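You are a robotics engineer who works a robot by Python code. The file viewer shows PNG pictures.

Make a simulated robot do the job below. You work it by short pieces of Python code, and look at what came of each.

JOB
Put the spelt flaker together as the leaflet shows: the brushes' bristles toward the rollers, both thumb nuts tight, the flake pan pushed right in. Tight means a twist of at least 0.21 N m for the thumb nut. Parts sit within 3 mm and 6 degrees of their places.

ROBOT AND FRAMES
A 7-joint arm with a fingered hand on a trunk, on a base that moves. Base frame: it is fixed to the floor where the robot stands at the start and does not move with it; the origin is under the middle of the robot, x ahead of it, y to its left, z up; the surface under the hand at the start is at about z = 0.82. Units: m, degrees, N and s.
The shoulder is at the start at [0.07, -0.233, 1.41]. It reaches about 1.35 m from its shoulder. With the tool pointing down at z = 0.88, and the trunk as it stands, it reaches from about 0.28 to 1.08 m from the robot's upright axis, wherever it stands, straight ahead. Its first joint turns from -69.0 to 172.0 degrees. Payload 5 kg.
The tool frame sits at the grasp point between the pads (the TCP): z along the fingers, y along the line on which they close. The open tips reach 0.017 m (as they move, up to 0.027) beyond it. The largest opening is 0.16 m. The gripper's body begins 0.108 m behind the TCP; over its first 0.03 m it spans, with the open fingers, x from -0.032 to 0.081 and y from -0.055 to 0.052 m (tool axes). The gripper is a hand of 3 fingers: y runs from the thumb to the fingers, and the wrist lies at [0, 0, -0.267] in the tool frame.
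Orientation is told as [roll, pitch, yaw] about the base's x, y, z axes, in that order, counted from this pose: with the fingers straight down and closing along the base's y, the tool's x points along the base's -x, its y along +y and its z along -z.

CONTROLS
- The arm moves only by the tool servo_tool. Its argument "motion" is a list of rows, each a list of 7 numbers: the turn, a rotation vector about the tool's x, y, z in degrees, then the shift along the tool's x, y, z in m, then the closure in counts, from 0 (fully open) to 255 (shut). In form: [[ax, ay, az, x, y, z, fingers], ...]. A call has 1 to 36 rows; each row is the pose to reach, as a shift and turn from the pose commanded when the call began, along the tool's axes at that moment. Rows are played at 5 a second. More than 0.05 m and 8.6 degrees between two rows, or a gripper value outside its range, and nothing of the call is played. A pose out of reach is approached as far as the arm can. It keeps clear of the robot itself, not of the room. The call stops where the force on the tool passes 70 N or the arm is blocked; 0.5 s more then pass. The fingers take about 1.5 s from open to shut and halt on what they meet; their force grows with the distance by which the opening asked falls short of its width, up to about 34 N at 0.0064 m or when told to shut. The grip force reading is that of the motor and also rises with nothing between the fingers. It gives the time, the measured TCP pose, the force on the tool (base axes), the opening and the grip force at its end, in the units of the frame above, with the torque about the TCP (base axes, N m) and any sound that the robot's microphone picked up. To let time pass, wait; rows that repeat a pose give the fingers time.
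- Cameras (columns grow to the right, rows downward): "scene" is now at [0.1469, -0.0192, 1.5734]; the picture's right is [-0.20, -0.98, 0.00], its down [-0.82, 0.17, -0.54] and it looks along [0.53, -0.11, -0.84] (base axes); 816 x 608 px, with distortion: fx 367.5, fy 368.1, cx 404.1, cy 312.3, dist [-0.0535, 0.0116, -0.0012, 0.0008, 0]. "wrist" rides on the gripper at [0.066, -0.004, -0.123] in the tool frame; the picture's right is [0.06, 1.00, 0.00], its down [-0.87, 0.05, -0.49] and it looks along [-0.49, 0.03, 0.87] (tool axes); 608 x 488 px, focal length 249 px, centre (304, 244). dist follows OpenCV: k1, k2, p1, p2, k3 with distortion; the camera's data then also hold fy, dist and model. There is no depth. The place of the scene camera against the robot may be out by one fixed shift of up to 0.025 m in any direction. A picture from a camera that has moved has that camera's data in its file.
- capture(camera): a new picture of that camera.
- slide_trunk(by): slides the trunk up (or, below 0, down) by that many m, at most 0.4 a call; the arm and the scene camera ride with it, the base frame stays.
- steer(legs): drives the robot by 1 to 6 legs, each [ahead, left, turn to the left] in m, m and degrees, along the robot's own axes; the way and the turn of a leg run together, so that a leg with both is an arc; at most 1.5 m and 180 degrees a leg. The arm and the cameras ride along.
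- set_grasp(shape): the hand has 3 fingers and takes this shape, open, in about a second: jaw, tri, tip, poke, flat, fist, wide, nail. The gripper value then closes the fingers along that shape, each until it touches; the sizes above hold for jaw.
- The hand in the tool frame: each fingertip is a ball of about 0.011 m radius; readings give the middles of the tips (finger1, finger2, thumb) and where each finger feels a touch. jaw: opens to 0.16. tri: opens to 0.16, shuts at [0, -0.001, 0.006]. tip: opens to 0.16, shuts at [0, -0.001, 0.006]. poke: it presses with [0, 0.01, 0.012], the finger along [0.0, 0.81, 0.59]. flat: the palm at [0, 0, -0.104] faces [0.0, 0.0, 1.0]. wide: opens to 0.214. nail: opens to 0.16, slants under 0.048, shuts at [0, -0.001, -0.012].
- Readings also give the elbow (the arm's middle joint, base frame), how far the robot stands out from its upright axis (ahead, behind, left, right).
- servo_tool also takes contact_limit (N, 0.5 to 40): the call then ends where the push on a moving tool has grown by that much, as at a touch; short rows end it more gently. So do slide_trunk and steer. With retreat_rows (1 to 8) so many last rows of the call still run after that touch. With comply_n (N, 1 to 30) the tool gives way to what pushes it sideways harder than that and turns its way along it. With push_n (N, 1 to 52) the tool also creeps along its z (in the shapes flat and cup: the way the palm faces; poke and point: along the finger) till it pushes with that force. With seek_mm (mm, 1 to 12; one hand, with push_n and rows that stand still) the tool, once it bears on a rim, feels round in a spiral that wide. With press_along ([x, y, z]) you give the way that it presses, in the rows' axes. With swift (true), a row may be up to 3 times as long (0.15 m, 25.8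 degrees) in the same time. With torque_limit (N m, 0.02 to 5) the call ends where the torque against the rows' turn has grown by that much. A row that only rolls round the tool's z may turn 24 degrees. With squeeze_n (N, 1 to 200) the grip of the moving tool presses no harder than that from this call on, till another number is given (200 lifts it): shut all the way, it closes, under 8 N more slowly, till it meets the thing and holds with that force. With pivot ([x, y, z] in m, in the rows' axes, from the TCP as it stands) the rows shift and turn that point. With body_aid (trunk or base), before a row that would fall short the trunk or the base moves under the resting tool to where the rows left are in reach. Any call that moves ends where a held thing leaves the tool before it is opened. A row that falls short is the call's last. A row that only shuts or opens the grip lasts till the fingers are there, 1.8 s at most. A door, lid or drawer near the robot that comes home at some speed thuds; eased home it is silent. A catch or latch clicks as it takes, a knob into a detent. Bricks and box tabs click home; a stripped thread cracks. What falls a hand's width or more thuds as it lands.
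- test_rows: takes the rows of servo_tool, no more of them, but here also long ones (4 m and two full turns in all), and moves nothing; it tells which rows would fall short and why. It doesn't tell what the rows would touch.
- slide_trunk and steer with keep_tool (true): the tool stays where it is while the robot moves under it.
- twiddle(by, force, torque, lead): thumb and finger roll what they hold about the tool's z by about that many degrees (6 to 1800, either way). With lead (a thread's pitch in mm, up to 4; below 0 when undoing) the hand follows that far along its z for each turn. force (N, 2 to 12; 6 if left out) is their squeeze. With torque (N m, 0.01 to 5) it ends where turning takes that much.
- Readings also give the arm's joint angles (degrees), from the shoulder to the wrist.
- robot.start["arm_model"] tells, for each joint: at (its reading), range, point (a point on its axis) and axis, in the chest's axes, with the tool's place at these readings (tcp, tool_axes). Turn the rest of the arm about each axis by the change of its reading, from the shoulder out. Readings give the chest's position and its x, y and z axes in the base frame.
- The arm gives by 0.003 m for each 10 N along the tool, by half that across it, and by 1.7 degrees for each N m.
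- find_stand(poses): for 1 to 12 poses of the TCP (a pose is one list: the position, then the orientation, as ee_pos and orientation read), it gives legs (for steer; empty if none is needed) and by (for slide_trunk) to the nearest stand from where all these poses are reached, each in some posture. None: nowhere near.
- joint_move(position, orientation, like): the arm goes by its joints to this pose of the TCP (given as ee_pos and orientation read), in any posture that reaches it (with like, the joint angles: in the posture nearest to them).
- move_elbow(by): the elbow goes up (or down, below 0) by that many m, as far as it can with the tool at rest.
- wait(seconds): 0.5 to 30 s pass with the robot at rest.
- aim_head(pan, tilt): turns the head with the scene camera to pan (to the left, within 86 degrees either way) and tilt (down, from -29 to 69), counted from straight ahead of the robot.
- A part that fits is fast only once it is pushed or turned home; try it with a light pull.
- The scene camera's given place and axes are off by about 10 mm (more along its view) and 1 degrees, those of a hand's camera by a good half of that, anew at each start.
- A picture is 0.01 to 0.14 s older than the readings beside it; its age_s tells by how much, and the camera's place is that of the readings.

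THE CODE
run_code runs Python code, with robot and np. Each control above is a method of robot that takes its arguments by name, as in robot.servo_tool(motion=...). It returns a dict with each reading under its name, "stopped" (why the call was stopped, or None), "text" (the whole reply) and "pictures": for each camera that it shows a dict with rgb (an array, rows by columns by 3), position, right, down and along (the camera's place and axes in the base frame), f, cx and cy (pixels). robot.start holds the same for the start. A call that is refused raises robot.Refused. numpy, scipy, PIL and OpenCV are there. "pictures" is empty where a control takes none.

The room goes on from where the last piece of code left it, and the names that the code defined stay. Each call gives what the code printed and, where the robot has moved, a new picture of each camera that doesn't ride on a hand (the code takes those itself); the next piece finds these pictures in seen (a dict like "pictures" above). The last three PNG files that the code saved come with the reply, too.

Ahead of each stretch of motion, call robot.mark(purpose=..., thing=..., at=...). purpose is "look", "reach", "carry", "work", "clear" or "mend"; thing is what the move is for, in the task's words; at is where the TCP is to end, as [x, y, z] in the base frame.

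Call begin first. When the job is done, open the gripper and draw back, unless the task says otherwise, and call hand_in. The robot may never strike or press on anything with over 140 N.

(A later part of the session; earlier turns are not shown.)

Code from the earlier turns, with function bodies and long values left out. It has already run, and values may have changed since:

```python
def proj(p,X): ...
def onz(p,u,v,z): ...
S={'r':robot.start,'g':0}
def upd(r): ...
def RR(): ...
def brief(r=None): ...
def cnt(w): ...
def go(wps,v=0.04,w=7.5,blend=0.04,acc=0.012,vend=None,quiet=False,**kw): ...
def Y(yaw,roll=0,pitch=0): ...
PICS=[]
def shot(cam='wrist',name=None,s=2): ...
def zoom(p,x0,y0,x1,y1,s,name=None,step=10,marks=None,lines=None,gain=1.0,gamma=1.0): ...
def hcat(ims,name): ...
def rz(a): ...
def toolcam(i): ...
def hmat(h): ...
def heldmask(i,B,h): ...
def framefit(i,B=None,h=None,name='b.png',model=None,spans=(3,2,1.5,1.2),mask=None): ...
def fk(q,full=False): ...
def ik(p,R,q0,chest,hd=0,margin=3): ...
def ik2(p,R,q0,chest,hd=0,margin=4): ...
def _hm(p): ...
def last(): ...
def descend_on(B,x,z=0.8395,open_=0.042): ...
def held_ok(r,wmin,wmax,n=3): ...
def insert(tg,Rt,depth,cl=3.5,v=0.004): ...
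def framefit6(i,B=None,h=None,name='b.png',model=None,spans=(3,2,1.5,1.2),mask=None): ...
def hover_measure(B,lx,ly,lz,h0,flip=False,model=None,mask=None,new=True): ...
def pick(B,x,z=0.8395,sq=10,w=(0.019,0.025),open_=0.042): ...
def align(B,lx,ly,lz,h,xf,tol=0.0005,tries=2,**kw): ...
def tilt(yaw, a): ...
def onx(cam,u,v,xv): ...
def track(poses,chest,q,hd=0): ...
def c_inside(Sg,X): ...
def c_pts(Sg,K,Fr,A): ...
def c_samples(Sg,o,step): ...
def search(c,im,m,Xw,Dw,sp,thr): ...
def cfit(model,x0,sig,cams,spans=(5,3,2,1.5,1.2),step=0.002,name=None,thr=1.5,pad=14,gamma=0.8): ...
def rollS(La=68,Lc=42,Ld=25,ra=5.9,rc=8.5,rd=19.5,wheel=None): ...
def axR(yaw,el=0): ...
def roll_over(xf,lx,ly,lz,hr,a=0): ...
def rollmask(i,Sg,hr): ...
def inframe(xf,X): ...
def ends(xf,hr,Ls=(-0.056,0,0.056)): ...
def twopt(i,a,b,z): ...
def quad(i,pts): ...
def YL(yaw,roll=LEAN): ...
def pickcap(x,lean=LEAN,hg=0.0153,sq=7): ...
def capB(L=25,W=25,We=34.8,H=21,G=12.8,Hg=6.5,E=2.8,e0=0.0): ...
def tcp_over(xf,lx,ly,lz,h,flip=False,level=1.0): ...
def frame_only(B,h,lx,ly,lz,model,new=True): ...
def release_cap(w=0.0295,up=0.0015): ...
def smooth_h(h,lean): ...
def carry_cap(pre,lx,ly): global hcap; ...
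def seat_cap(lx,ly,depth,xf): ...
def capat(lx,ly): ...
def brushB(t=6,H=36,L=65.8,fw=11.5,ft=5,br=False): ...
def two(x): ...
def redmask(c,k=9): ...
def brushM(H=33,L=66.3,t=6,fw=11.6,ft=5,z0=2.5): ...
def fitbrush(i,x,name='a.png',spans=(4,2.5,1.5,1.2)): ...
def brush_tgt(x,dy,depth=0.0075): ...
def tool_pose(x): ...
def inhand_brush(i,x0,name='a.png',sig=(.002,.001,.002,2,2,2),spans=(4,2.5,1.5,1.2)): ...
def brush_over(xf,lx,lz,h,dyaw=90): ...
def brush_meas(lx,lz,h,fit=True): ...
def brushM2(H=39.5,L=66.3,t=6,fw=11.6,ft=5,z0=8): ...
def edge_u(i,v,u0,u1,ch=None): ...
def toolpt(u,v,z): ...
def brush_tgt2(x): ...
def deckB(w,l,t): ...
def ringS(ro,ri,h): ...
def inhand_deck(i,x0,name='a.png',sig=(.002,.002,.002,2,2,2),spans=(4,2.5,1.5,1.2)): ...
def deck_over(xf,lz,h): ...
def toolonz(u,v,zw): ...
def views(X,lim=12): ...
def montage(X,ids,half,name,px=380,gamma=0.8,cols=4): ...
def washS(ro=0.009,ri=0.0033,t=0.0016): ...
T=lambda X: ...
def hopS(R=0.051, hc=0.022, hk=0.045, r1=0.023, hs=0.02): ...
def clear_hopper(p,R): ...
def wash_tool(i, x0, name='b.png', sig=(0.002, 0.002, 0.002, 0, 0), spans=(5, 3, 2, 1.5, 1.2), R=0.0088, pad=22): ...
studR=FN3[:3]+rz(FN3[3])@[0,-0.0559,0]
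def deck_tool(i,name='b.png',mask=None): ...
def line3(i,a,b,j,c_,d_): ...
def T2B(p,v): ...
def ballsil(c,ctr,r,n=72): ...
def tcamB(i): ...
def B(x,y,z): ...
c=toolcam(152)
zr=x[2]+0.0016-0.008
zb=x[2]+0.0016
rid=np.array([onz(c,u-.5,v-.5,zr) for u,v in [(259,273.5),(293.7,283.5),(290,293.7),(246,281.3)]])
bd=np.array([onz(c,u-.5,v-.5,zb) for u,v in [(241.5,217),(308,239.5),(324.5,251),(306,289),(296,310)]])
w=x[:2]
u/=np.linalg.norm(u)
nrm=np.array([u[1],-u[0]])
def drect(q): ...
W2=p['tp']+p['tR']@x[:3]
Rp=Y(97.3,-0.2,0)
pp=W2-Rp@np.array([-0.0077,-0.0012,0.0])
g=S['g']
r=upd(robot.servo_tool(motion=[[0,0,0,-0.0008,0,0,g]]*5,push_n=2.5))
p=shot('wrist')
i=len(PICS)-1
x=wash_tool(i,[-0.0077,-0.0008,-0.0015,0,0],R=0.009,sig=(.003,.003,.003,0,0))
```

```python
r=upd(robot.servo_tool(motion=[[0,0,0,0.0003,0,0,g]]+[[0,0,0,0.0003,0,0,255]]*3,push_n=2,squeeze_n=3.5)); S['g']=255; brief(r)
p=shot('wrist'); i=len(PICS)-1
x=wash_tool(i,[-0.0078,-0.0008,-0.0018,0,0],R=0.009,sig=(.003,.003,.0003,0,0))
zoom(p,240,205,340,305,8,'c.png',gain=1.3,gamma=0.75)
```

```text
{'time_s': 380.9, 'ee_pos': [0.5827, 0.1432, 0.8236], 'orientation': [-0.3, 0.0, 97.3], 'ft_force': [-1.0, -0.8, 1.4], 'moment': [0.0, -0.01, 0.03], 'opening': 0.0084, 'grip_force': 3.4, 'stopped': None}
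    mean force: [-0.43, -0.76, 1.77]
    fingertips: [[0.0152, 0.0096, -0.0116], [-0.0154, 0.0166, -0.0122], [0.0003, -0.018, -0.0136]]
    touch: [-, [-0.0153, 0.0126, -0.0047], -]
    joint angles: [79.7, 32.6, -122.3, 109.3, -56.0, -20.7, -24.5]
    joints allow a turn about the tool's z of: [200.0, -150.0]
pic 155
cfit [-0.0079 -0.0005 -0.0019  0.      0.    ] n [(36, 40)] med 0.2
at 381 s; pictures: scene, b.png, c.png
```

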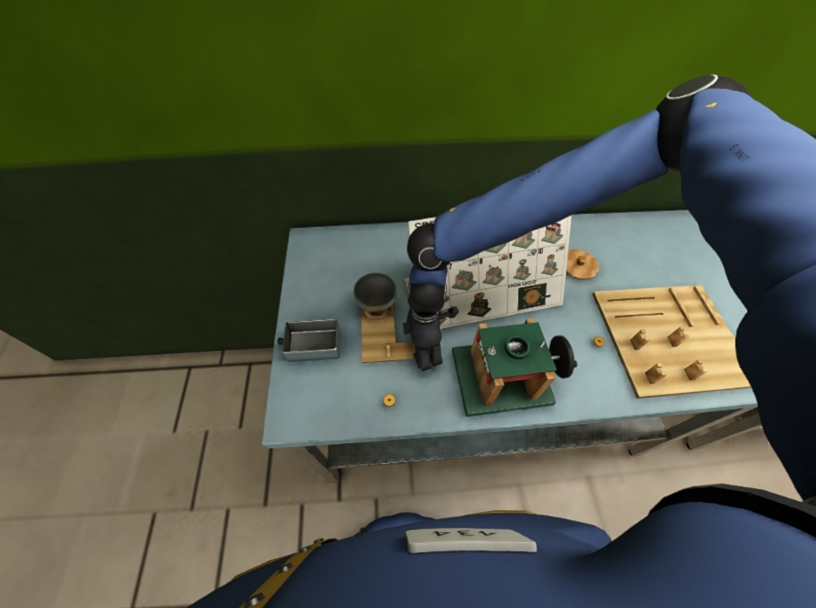

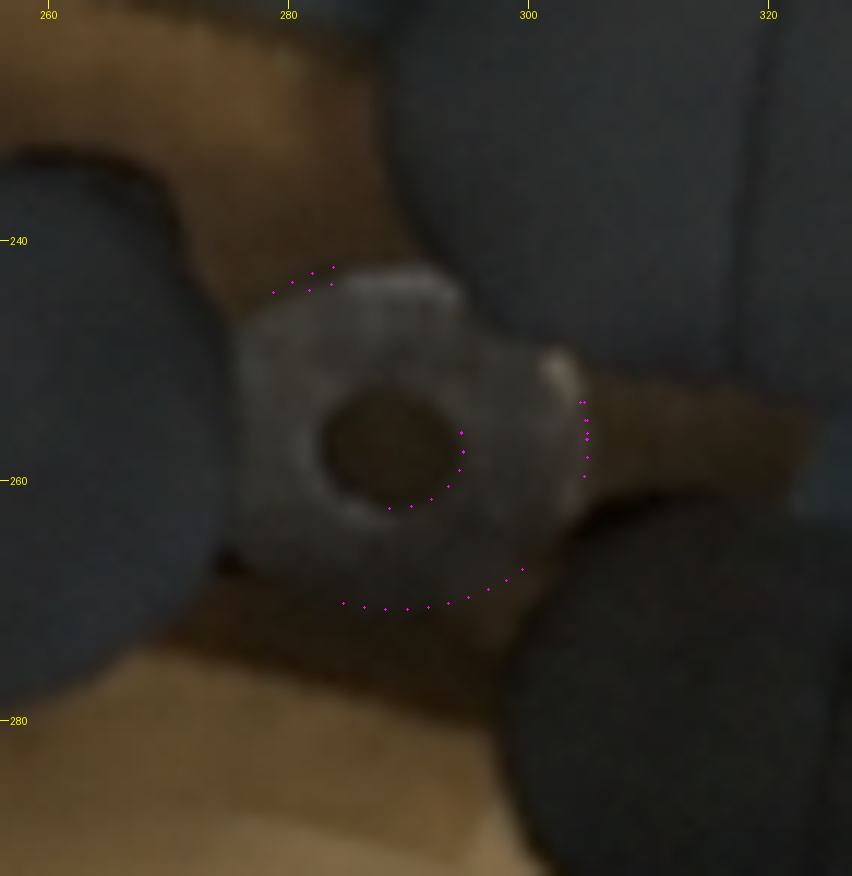

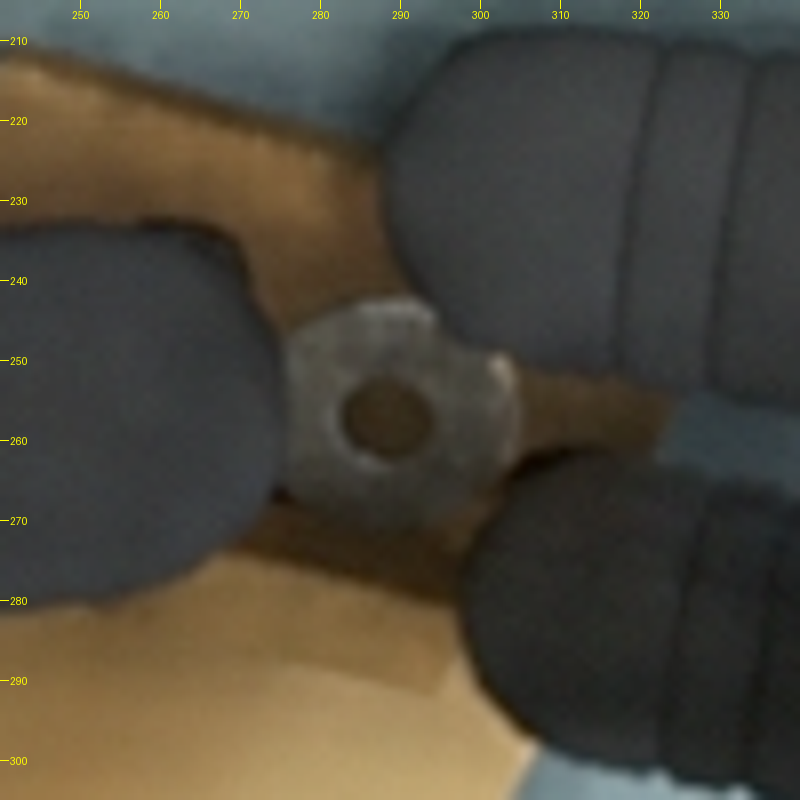

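```python
r=upd(robot.servo_tool(motion=[[0,0,0,0,0.0005,0,255],[0,0,0,0,0.001,0,255],[0,0,0,0,0.001,0,255]],push_n=1.5)); brief(r)
p=shot('wrist'); i=len(PICS)-1
x=wash_tool(i,[-0.0078,-0.0008,-0.0018,0,0],R=0.009,sig=(.003,.003,.0003,0,0))
zoom(p,240,205,340,305,8,'c.png',gain=1.3,gamma=0.75)
```

```text
{'time_s': 381.8, 'ee_pos': [0.582, 0.1421, 0.8246], 'orientation': [-0.3, 0.0, 97.3], 'ft_force': [-0.1, 0.3, 0.5], 'moment': [0.02, 0.02, -0.02], 'opening': 0.0079, 'grip_force': 3.5, 'stopped': None}
    fingertips: [[0.0152, 0.0096, -0.0116], [-0.0154, 0.0166, -0.0122], [0.0005, -0.0175, -0.0135]]
    touch: [-, [-0.0106, 0.0102, -0.0017], [-0.0068, -0.009, -0.003]]
    joint angles: [79.7, 32.7, -122.3, 109.4, -56.0, -20.8, -24.4]
    joints allow a turn about the tool's z of: [200.0, -150.0]
pic 156
cfit [-0.0085 -0.0003 -0.0018  0.      0.    ] n [(20, 22)] med 0.18
at 382 s; pictures: scene, b.png, c.png
```

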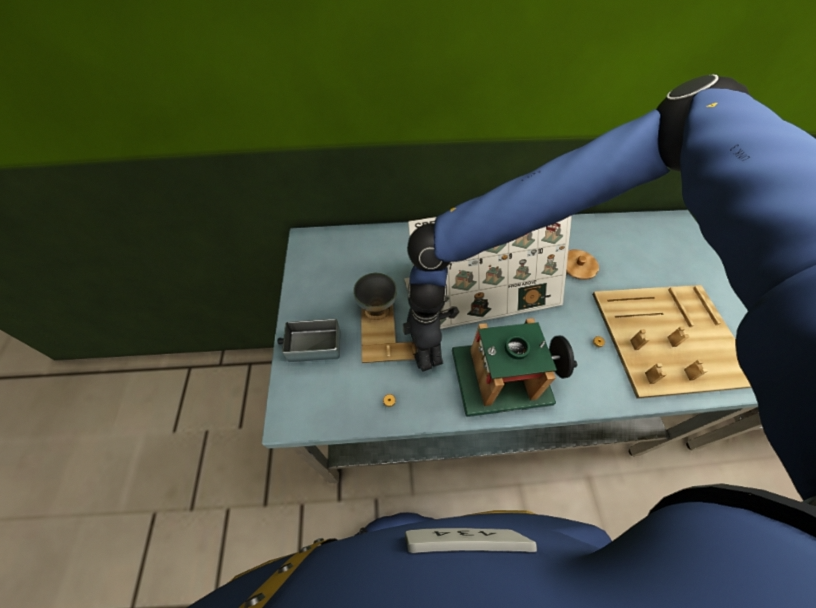

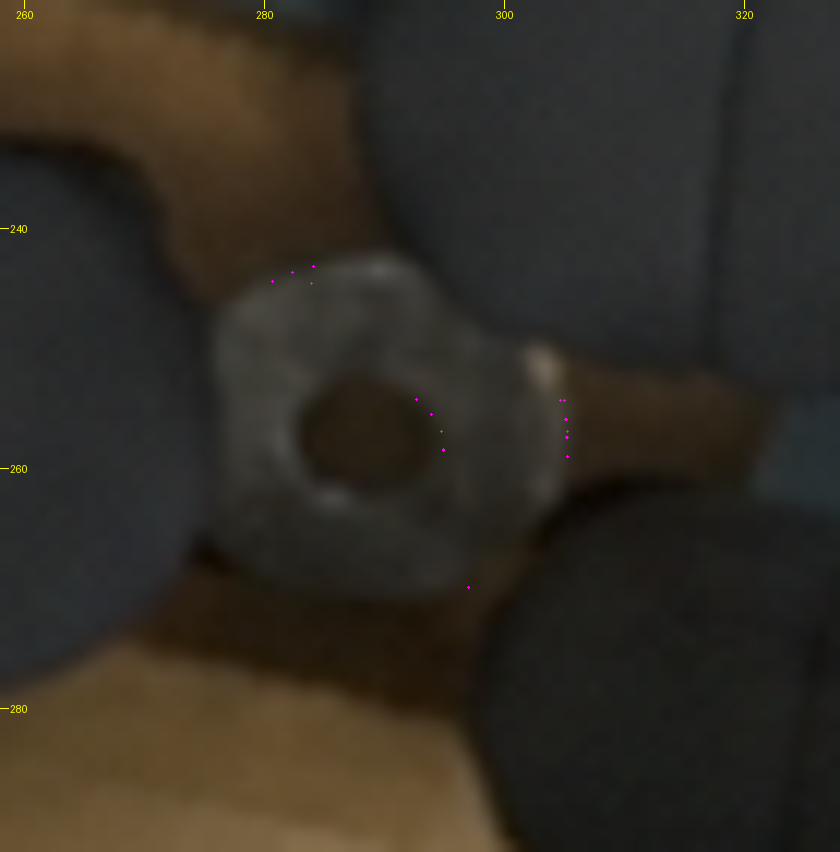

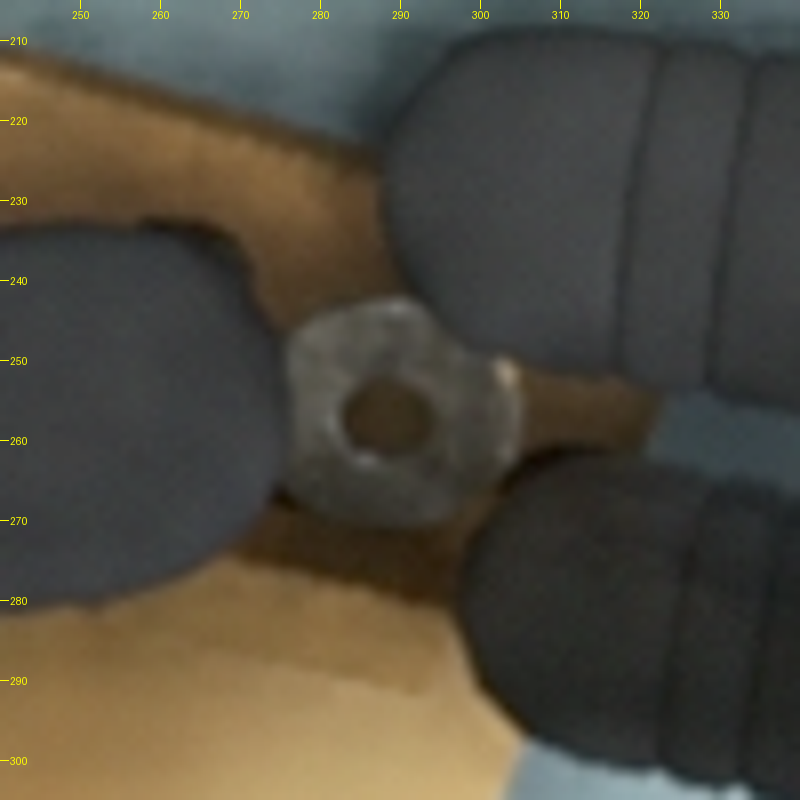

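```python
robot.mark(purpose='carry',thing='washer',at=[0.469,-0.094,0.99])
r=upd(robot.servo_tool(motion=[[0,0,0,0.0003,0.0003,-0.0015,255],[0,0,0,0.0008,0.0006,-0.004,255],[0,0,0,0.0015,0.001,-0.008,255],[0,0,0,0.002,0.001,-0.013,255],[0,0,0,0.002,0.001,-0.016,255]])); brief(r)
p=shot('wrist'); i=len(PICS)-1
x=wash_tool(i,[-0.0078,-0.0008,-0.0018,0,0],R=0.009,sig=(.003,.003,.0003,5,5))
zoom(p,240,205,340,305,8,'c.png',gain=1.3,gamma=0.75)
```

```text
{'time_s': 383.1, 'ee_pos': [0.5811, 0.1401, 0.8397], 'orientation': [-0.3, 0.0, 97.3], 'ft_force': [-0.5, -0.5, 0.0], 'moment': [0.0, -0.02, -0.02], 'opening': 0.0065, 'grip_force': 3.4, 'stopped': None}
    fingertips: [[0.0151, 0.0091, -0.0133], [-0.0149, 0.0152, -0.0115], [-0.0003, -0.0166, -0.0139]]
    touch: [-, [-0.0091, 0.0087, -0.0019], [-0.0068, -0.0091, -0.0022]]
    joint angles: [80.7, 33.3, -121.9, 110.9, -57.2, -20.5, -23.5]
    joints allow a turn about the tool's z of: [200.0, -150.0]
pic 157
cfit [-0.0071 -0.0006 -0.0018  4.7194 -5.3727] n [(46, 50)] med 0.2
at 383 s; pictures: scene, b.png, c.png
```

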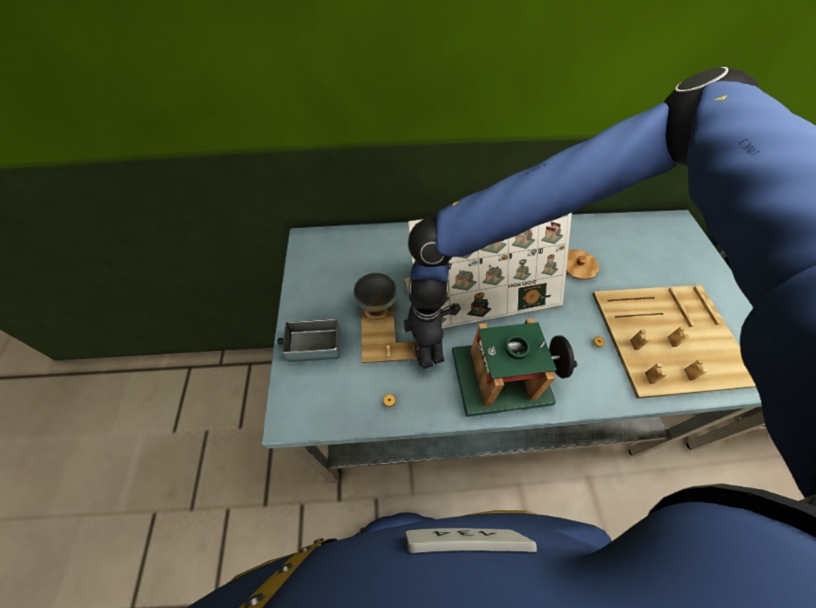

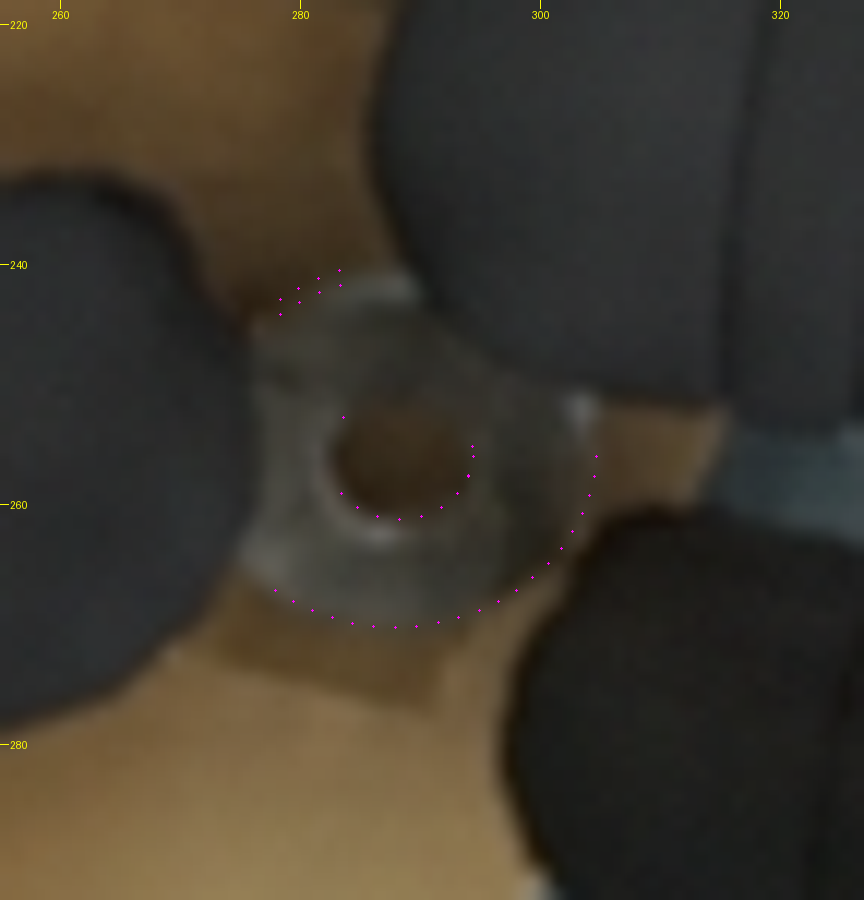

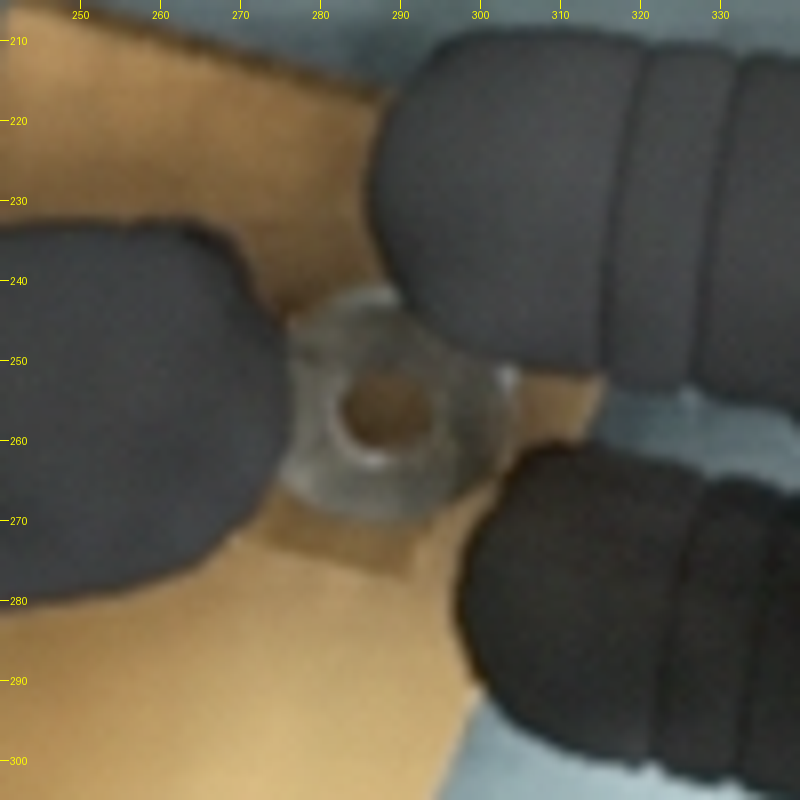

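```python
hW=np.array([-0.0072,-0.0006,-0.0018])
r=go([([0.575,0.135,0.90],None,None)],v=0.016,acc=0.003)
p=shot('wrist'); i=len(PICS)-1
x=wash_tool(i,[-0.0072,-0.0006,-0.0018,0,0],R=0.009,sig=(.003,.003,.0003,5,5))
hcat([zoom(PICS[k],260,225,320,285,10,None,gain=1.5,gamma=0.7) for k in (157,i)],'c.png')
```

```text
{'time_s': 385.4, 'ee_pos': [0.5756, 0.1354, 0.8997], 'orientation': [-0.3, 0.0, 97.3], 'ft_force': [0.1, -0.1, -0.2], 'moment': [0.0, -0.03, 0.01], 'opening': 0.0065, 'grip_force': 3.2, 'stopped': None}
    fingertips: [[0.0151, 0.0091, -0.0133], [-0.0149, 0.0152, -0.0115], [-0.0003, -0.0166, -0.0139]]
    touch: [-, [-0.0096, 0.0087, -0.0028], [-0.0068, -0.0091, -0.002]]
    joint angles: [85.1, 35.3, -120.7, 116.5, -61.0, -18.6, -19.8]
    joints allow a turn about the tool's z of: [190.0, -160.0]
pic 158
cfit [-0.0073 -0.001  -0.0018  1.4348 -0.9303] n [(58, 67)] med 0.19
at 385 s; pictures: scene, b.png, c.png
```

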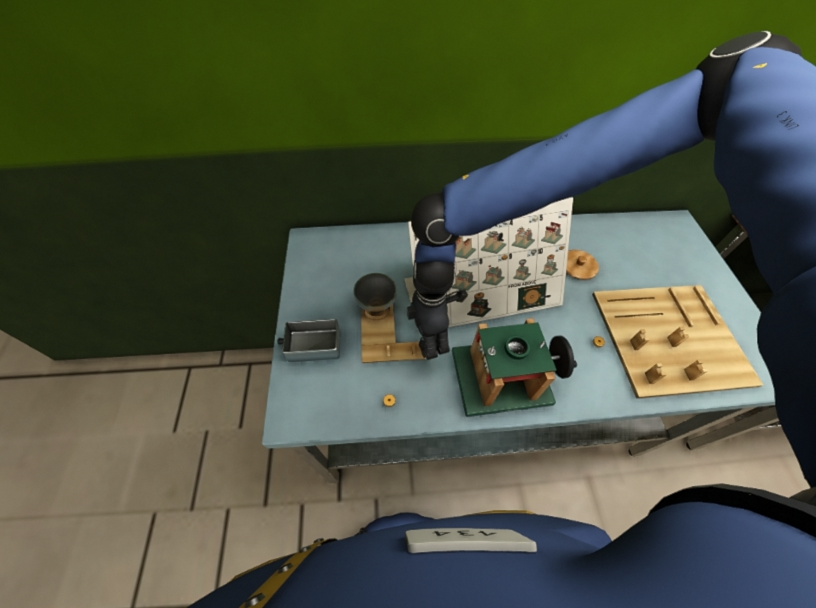

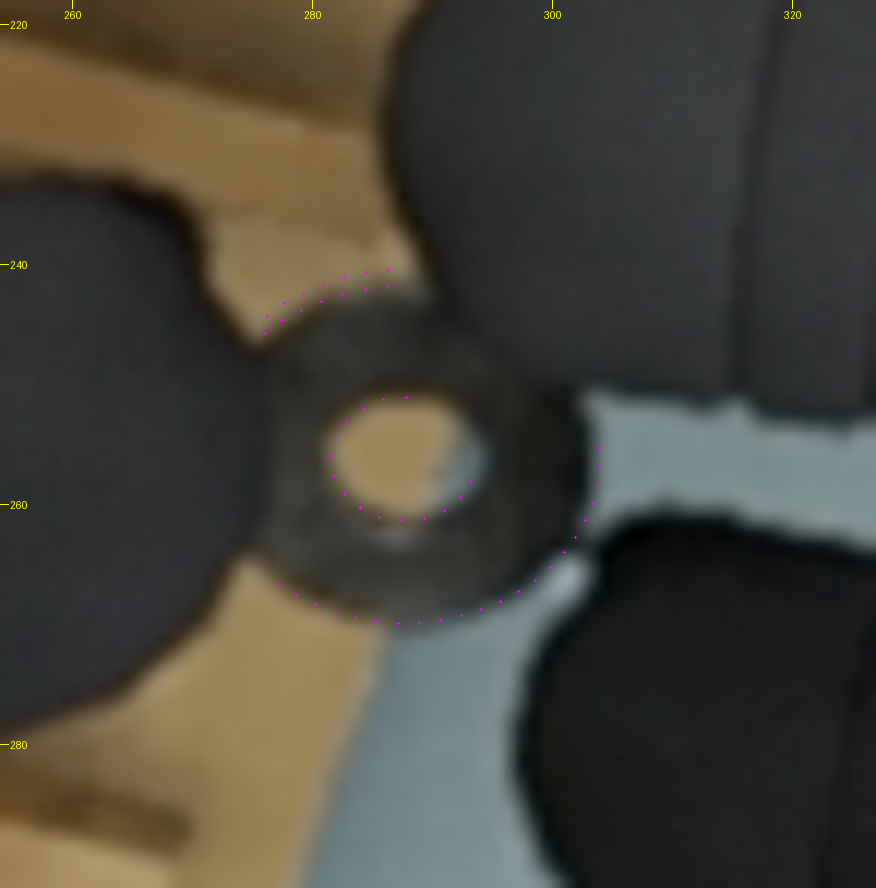

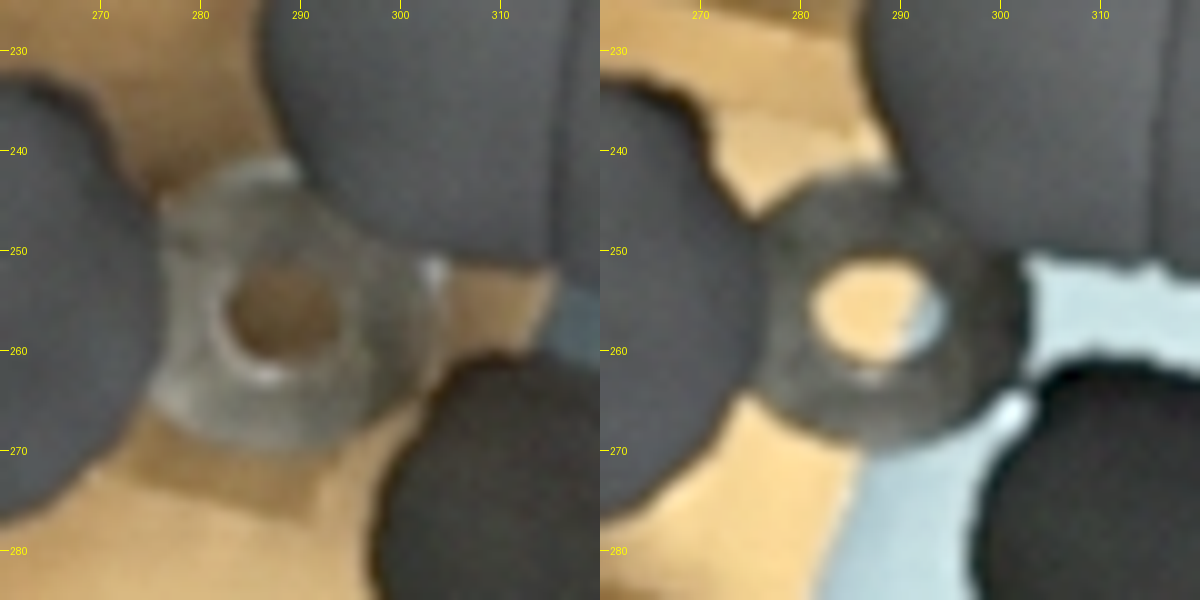

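```python
hW=np.array([-0.0072,-0.0008,-0.002]); Rw=Y(82,0,0)
tg=np.array([studR[0],studR[1],0.9975+0.0016+0.007])-Rw@hW; print(tg)
wps=[([0.565,0.125,0.985],Y(94),None),([0.535,0.065,1.022],Y(90),None),([0.515,-0.075,1.022],Y(83),None),(tg+[0.002,0,0.010],Rw,None),(tg,Rw,None)]
r=go(wps,v=0.02,w=4,blend=0.03,acc=0.003,vend=0.002)
p=shot('wrist','a.png'); i=len(PICS)-1
o,Rd=deck_tool(i); 
for h in (0,0.020): print(h,np.round((o+Rd@np.array([-0.0559,0,h]))*1000,1))
zoom(p,240,190,340,290,9,'c.png',gain=1.3,gamma=0.75,marks=[np.ravel(proj(toolcam(i),o+Rd@np.array([-0.0559,0,h])))+.5 for h in (0,0.020)])
```

```text
[ 0.4672 -0.1009  1.0041]
{'time_s': 391.0, 'ee_pos': [0.4648, -0.1005, 1.0051], 'orientation': [-0.3, 0.1, 81.8], 'ft_force': [0.4, 0.8, 0.6], 'moment': [0.0, 0.0, -0.01], 'opening': 0.0065, 'grip_force': 3.0, 'stopped': None}
    fingertips: [[0.0151, 0.0091, -0.0133], [-0.0149, 0.0152, -0.0115], [-0.0003, -0.0166, -0.0139]]
    touch: [-, [-0.0086, 0.0078, -0.0017], [-0.0064, -0.009, -0.0025]]
    joint angles: [97.3, 69.4, -124.4, 133.6, -67.6, -17.4, -21.9]
    joints allow a turn about the tool's z of: [190.0, -150.0]
pic 159
fit [-0.0625  0.0003  0.0282 -0.7026 -1.3651 -0.6954] n [(105, 131)] med 0.15
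0 [-6.8 -4.1 29.7]
0.02 [-6.3 -4.4  9.7]
at 391 s; pictures: scene, a.png, b.png, c.png
```

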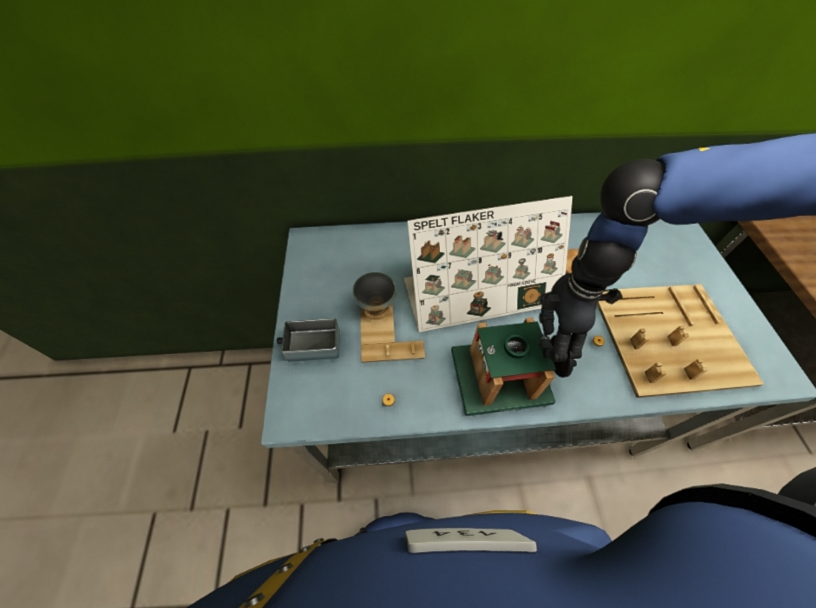

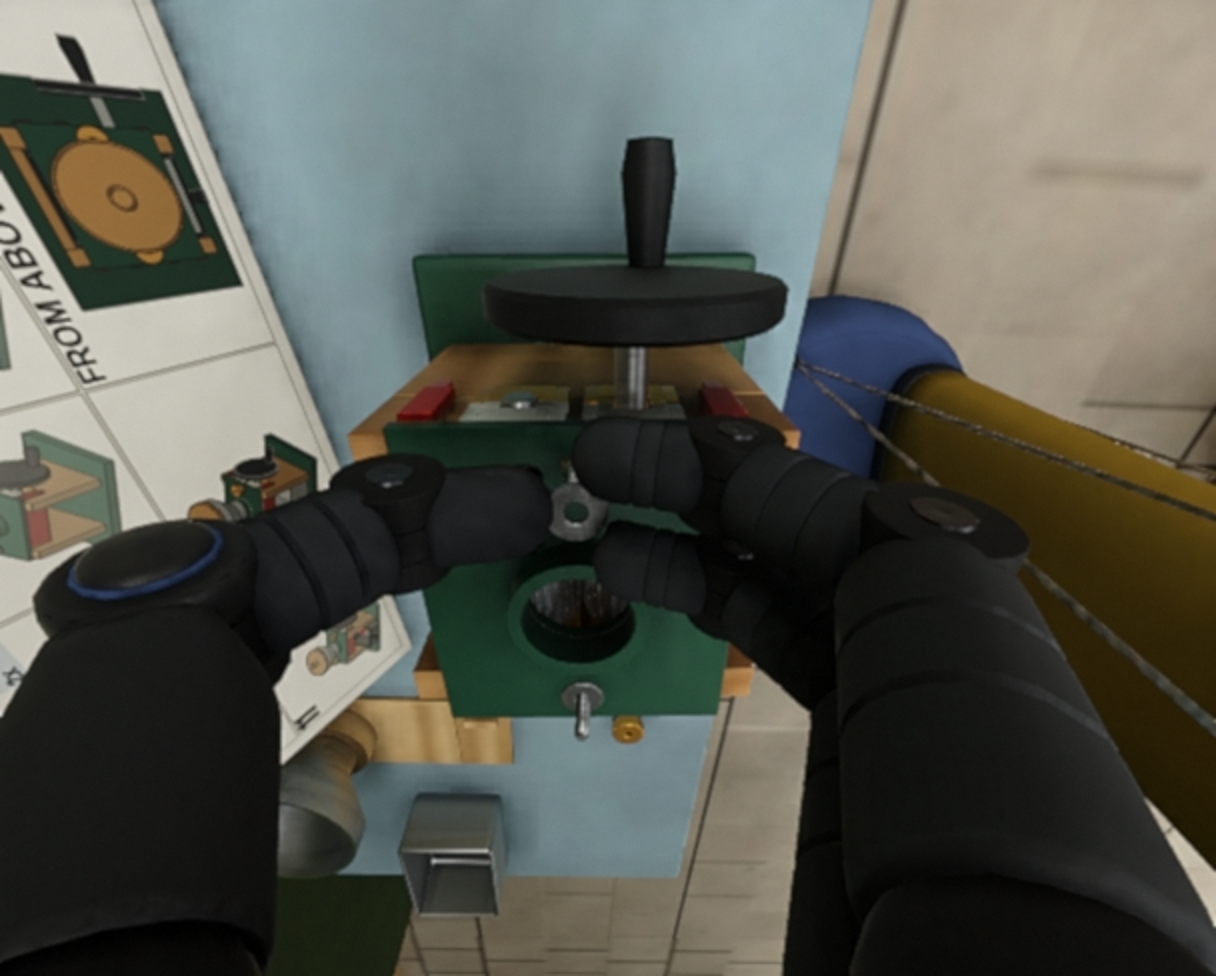

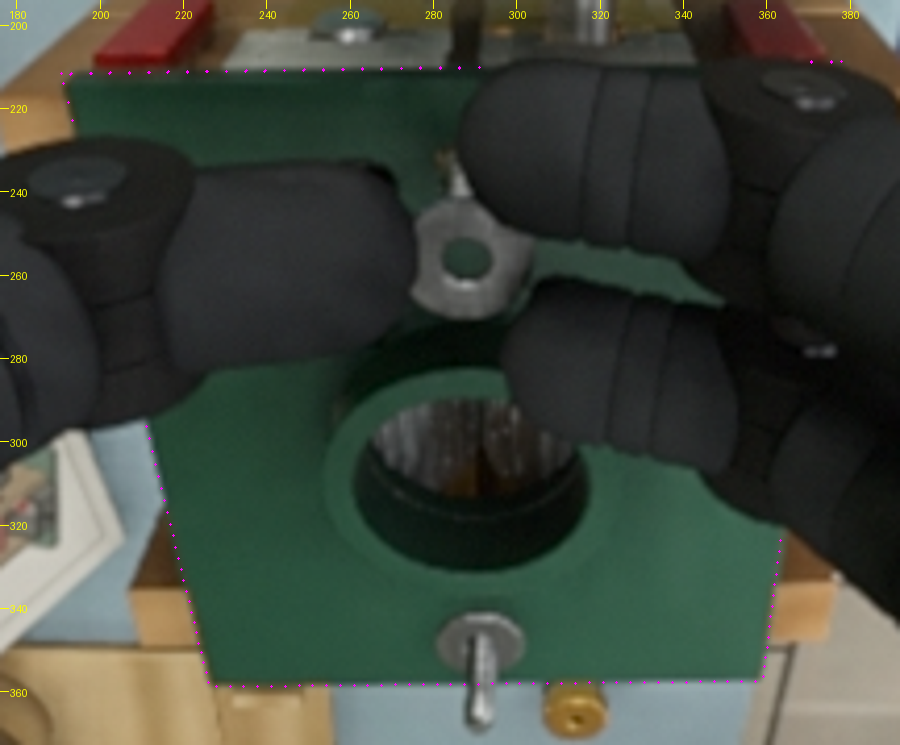

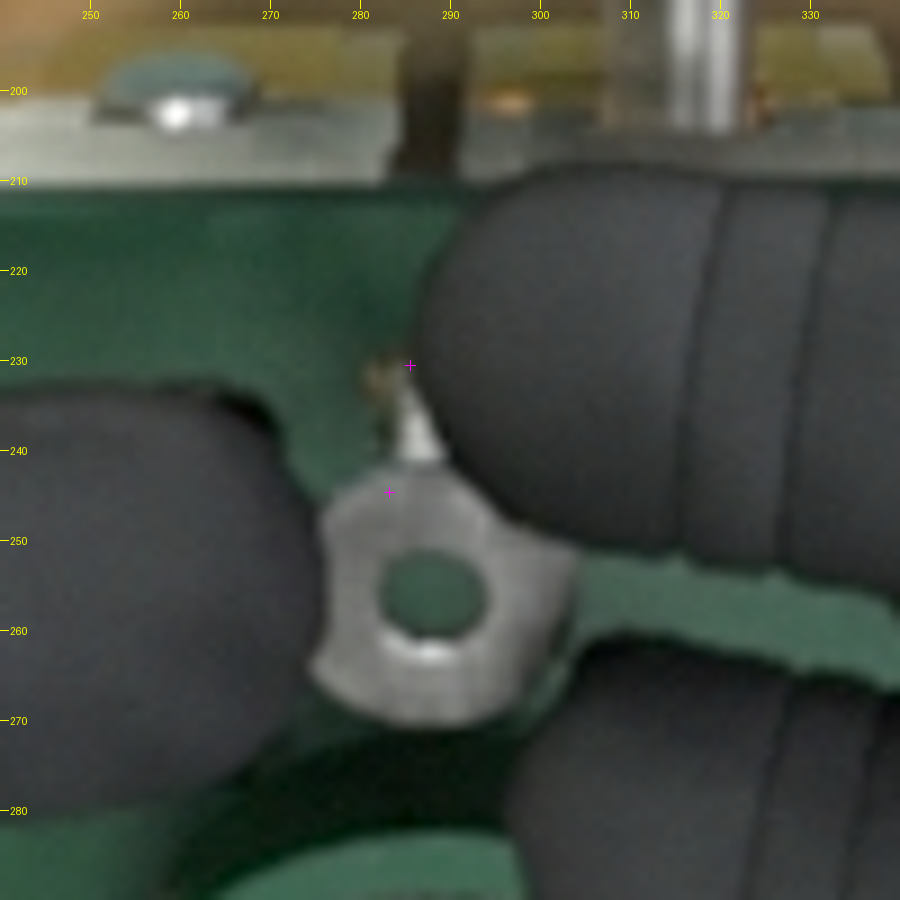

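```python
for h in (0,0.020): print('L',np.ravel(proj(toolcam(159),o+Rd@np.array([0.0559,0,h])))+.5)
r=upd(robot.servo_tool(motion=[[0,0,0,0,-0.0008,0.002,255],[0,0,0,0,-0.0017,0.0045,255],[0,0,0,0,-0.0022,0.0068,255],[0,0,0,0,-0.0022,0.0075,255]],contact_limit=2)); brief(r)
p=shot('wrist'); i=len(PICS)-1
o,Rd=deck_tool(i); 
for h in (0,0.020): print(h,np.round((o+Rd@np.array([-0.0559,0,h]))*1000,1))
zoom(p,260,215,320,285,13,'c.png',gain=1.3,gamma=0.75,step=5,marks=[np.ravel(proj(toolcam(i),o+Rd@np.array([-0.0559,0,h])))+.5 for h in (0,0.020)])
```

```text
L [292.3826 348.0477]
L [291.2532 368.9794]
{'time_s': 392.0, 'ee_pos': [0.4678, -0.1007, 0.9967], 'orientation': [-0.3, 0.1, 81.8], 'ft_force': [-0.3, -0.1, 0.1], 'moment': [0.0, 0.0, -0.01], 'opening': 0.0065, 'grip_force': 3.1, 'stopped': None}
    fingertips: [[0.0151, 0.0091, -0.0133], [-0.0149, 0.0152, -0.0115], [-0.0003, -0.0166, -0.0139]]
    touch: [-, [-0.0092, 0.0078, -0.0021], [-0.0075, -0.0094, -0.0019]]
    joint angles: [96.4, 69.0, -124.5, 132.9, -66.9, -17.9, -22.4]
    joints allow a turn about the tool's z of: [190.0, -150.0]
pic 160
fit [-0.0613  0.0032  0.0188 -0.4341 -0.6033 -0.2559] n [(105, 122)] med 0.16
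0 [-5.5 -0.8 19.5]
0.02 [-5.3 -1.  -0.4]
at 392 s; pictures: scene, b.png, c.png
```

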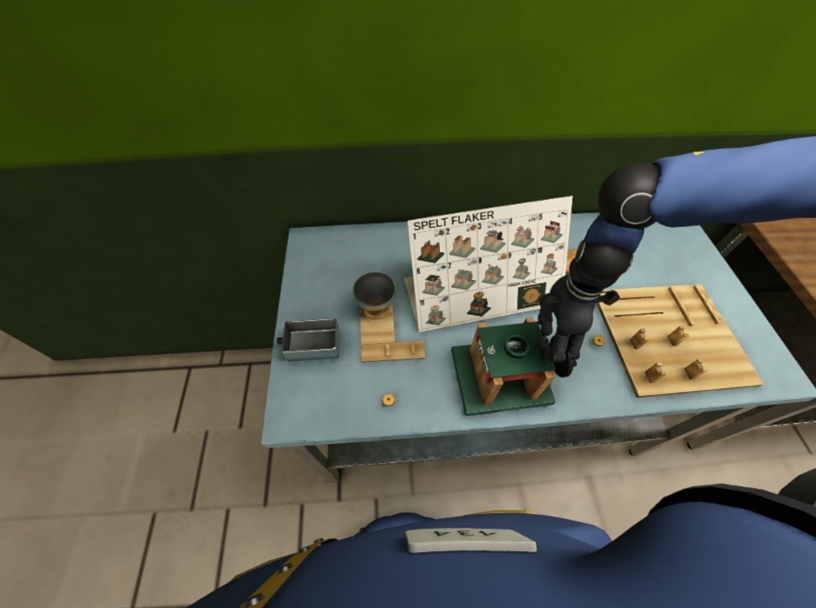

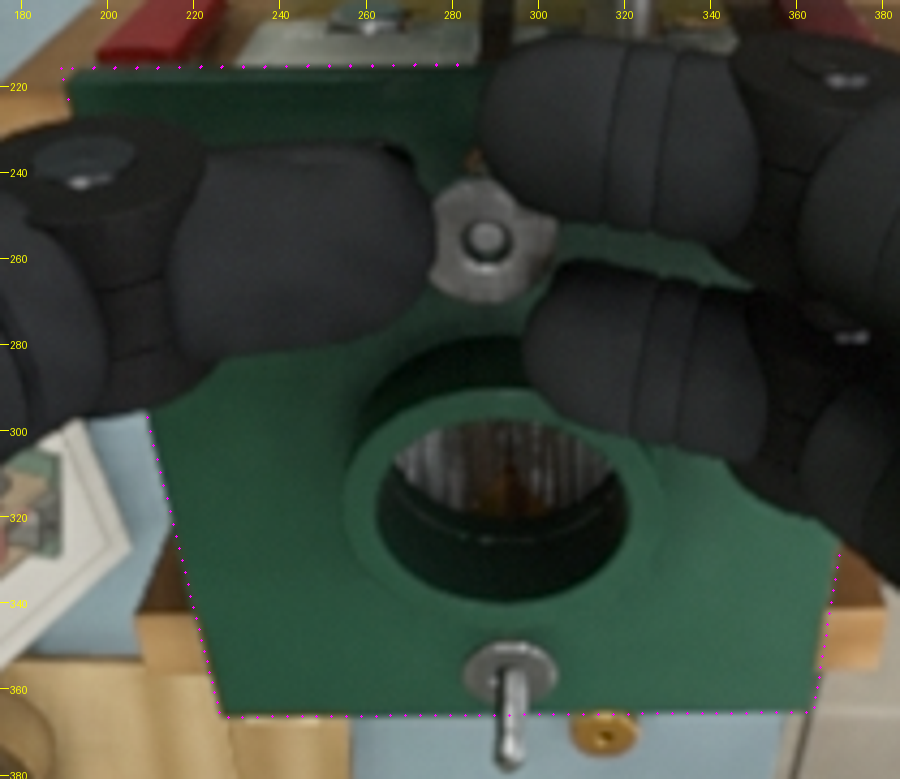

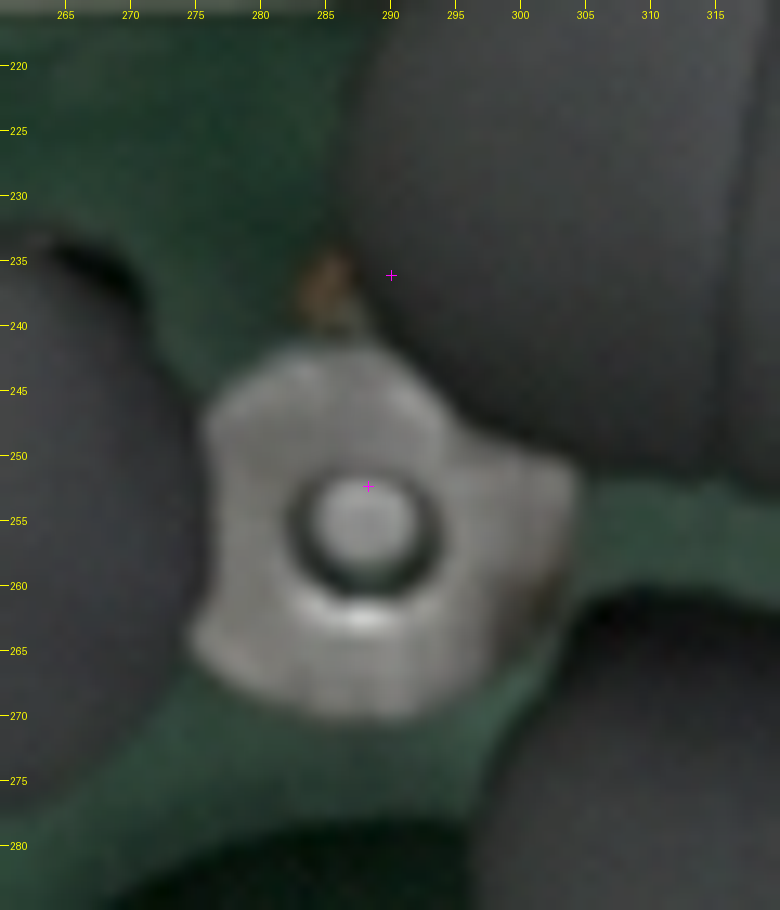

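```python
dn=RR().T@np.array([0,0,-1.])
r=upd(robot.servo_tool(motion=[[0,0,0,*(dn*d),255] for d in (0.0015,0.003,0.005,0.0075,0.010,0.0125,0.0145,0.0155)],contact_limit=2)); brief(r)
p=shot('wrist'); i=len(PICS)-1
zoom(p,250,215,330,295,11,'c.png',gain=1.3,gamma=0.75,step=5)
```

```text
{'time_s': 393.4, 'ee_pos': [0.4674, -0.1002, 0.9918], 'orientation': [-0.3, 0.1, 81.8], 'ft_force': [0.4, 0.1, 0.1], 'moment': [-0.01, -0.01, -0.01], 'opening': 0.0049, 'grip_force': 3.1, 'stopped': "stopped in row 5: the force on the tool changed by as much as was asked; the commanded pose now lies on the row's line, as far along as the tool got"}
    fingertips: [[0.0147, 0.0082, -0.0126], [-0.0147, 0.0135, -0.0124], [-0.0006, -0.0149, -0.0135]]
    touch: [-, [-0.0095, 0.0087, -0.0048], [-0.0034, -0.0092, -0.0043]]
    joint angles: [95.8, 68.9, -124.5, 132.5, -66.4, -18.3, -22.7]
    joints allow a turn about the tool's z of: [190.0, -150.0]
    stopped in row 5: the force on the tool changed by as much as was asked; the commanded pose now lies on the row's line, as far along as the tool got
pic 161
at 393 s; pictures: scene, c.png
```

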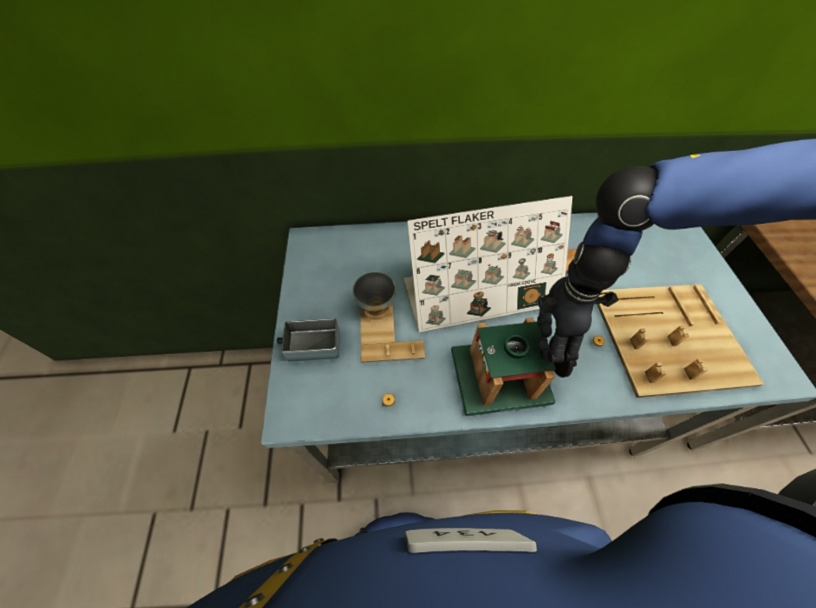

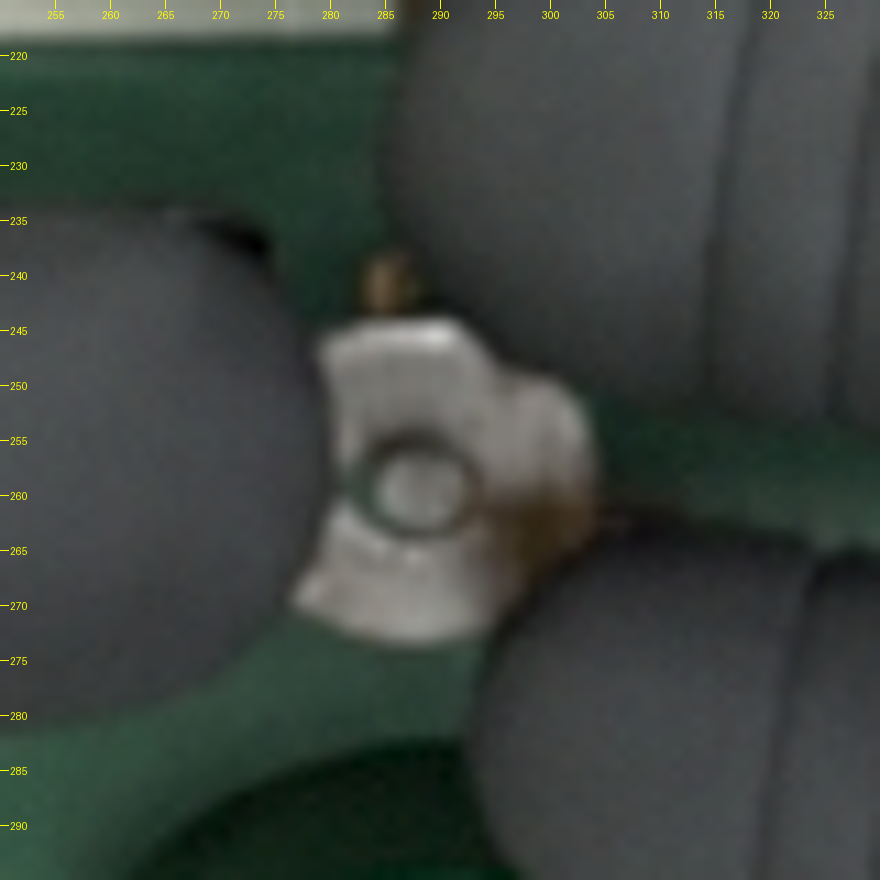

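```python
sh=np.array([-0.0007,0.0003,0])
r=upd(robot.servo_tool(motion=[[0,0,0,*(sh*0.5-dn*0.0003),255],[0,0,0,*sh,255]]+[[0,0,0,*(sh+dn*d),255] for d in (0.001,0.002,0.0035,0.005,0.007,0.009,0.0105)],contact_limit=1.5)); brief(r)
p=shot('wrist'); i=len(PICS)-1
zoom(p,250,215,330,295,11,'c.png',gain=1.3,gamma=0.75,step=5)
```

```text
{'time_s': 395.7, 'ee_pos': [0.4675, -0.0998, 0.9822], 'orientation': [-0.3, 0.1, 81.8], 'ft_force': [0.0, 0.0, -0.2], 'moment': [0.01, -0.01, 0.05], 'opening': 0.0026, 'grip_force': 3.2, 'stopped': None}
    fingertips: [[0.0147, 0.0068, -0.0131], [-0.0147, 0.0135, -0.0124], [0.0005, -0.0134, -0.0139]]
    touch: [-, [-0.011, 0.0073, -0.0031], [-0.0036, -0.0076, -0.004]]
    joint angles: [94.6, 68.6, -124.6, 131.9, -65.5, -19.1, -23.2]
    joints allow a turn about the tool's z of: [190.0, -150.0]
pic 162
at 396 s; pictures: scene, c.png
```

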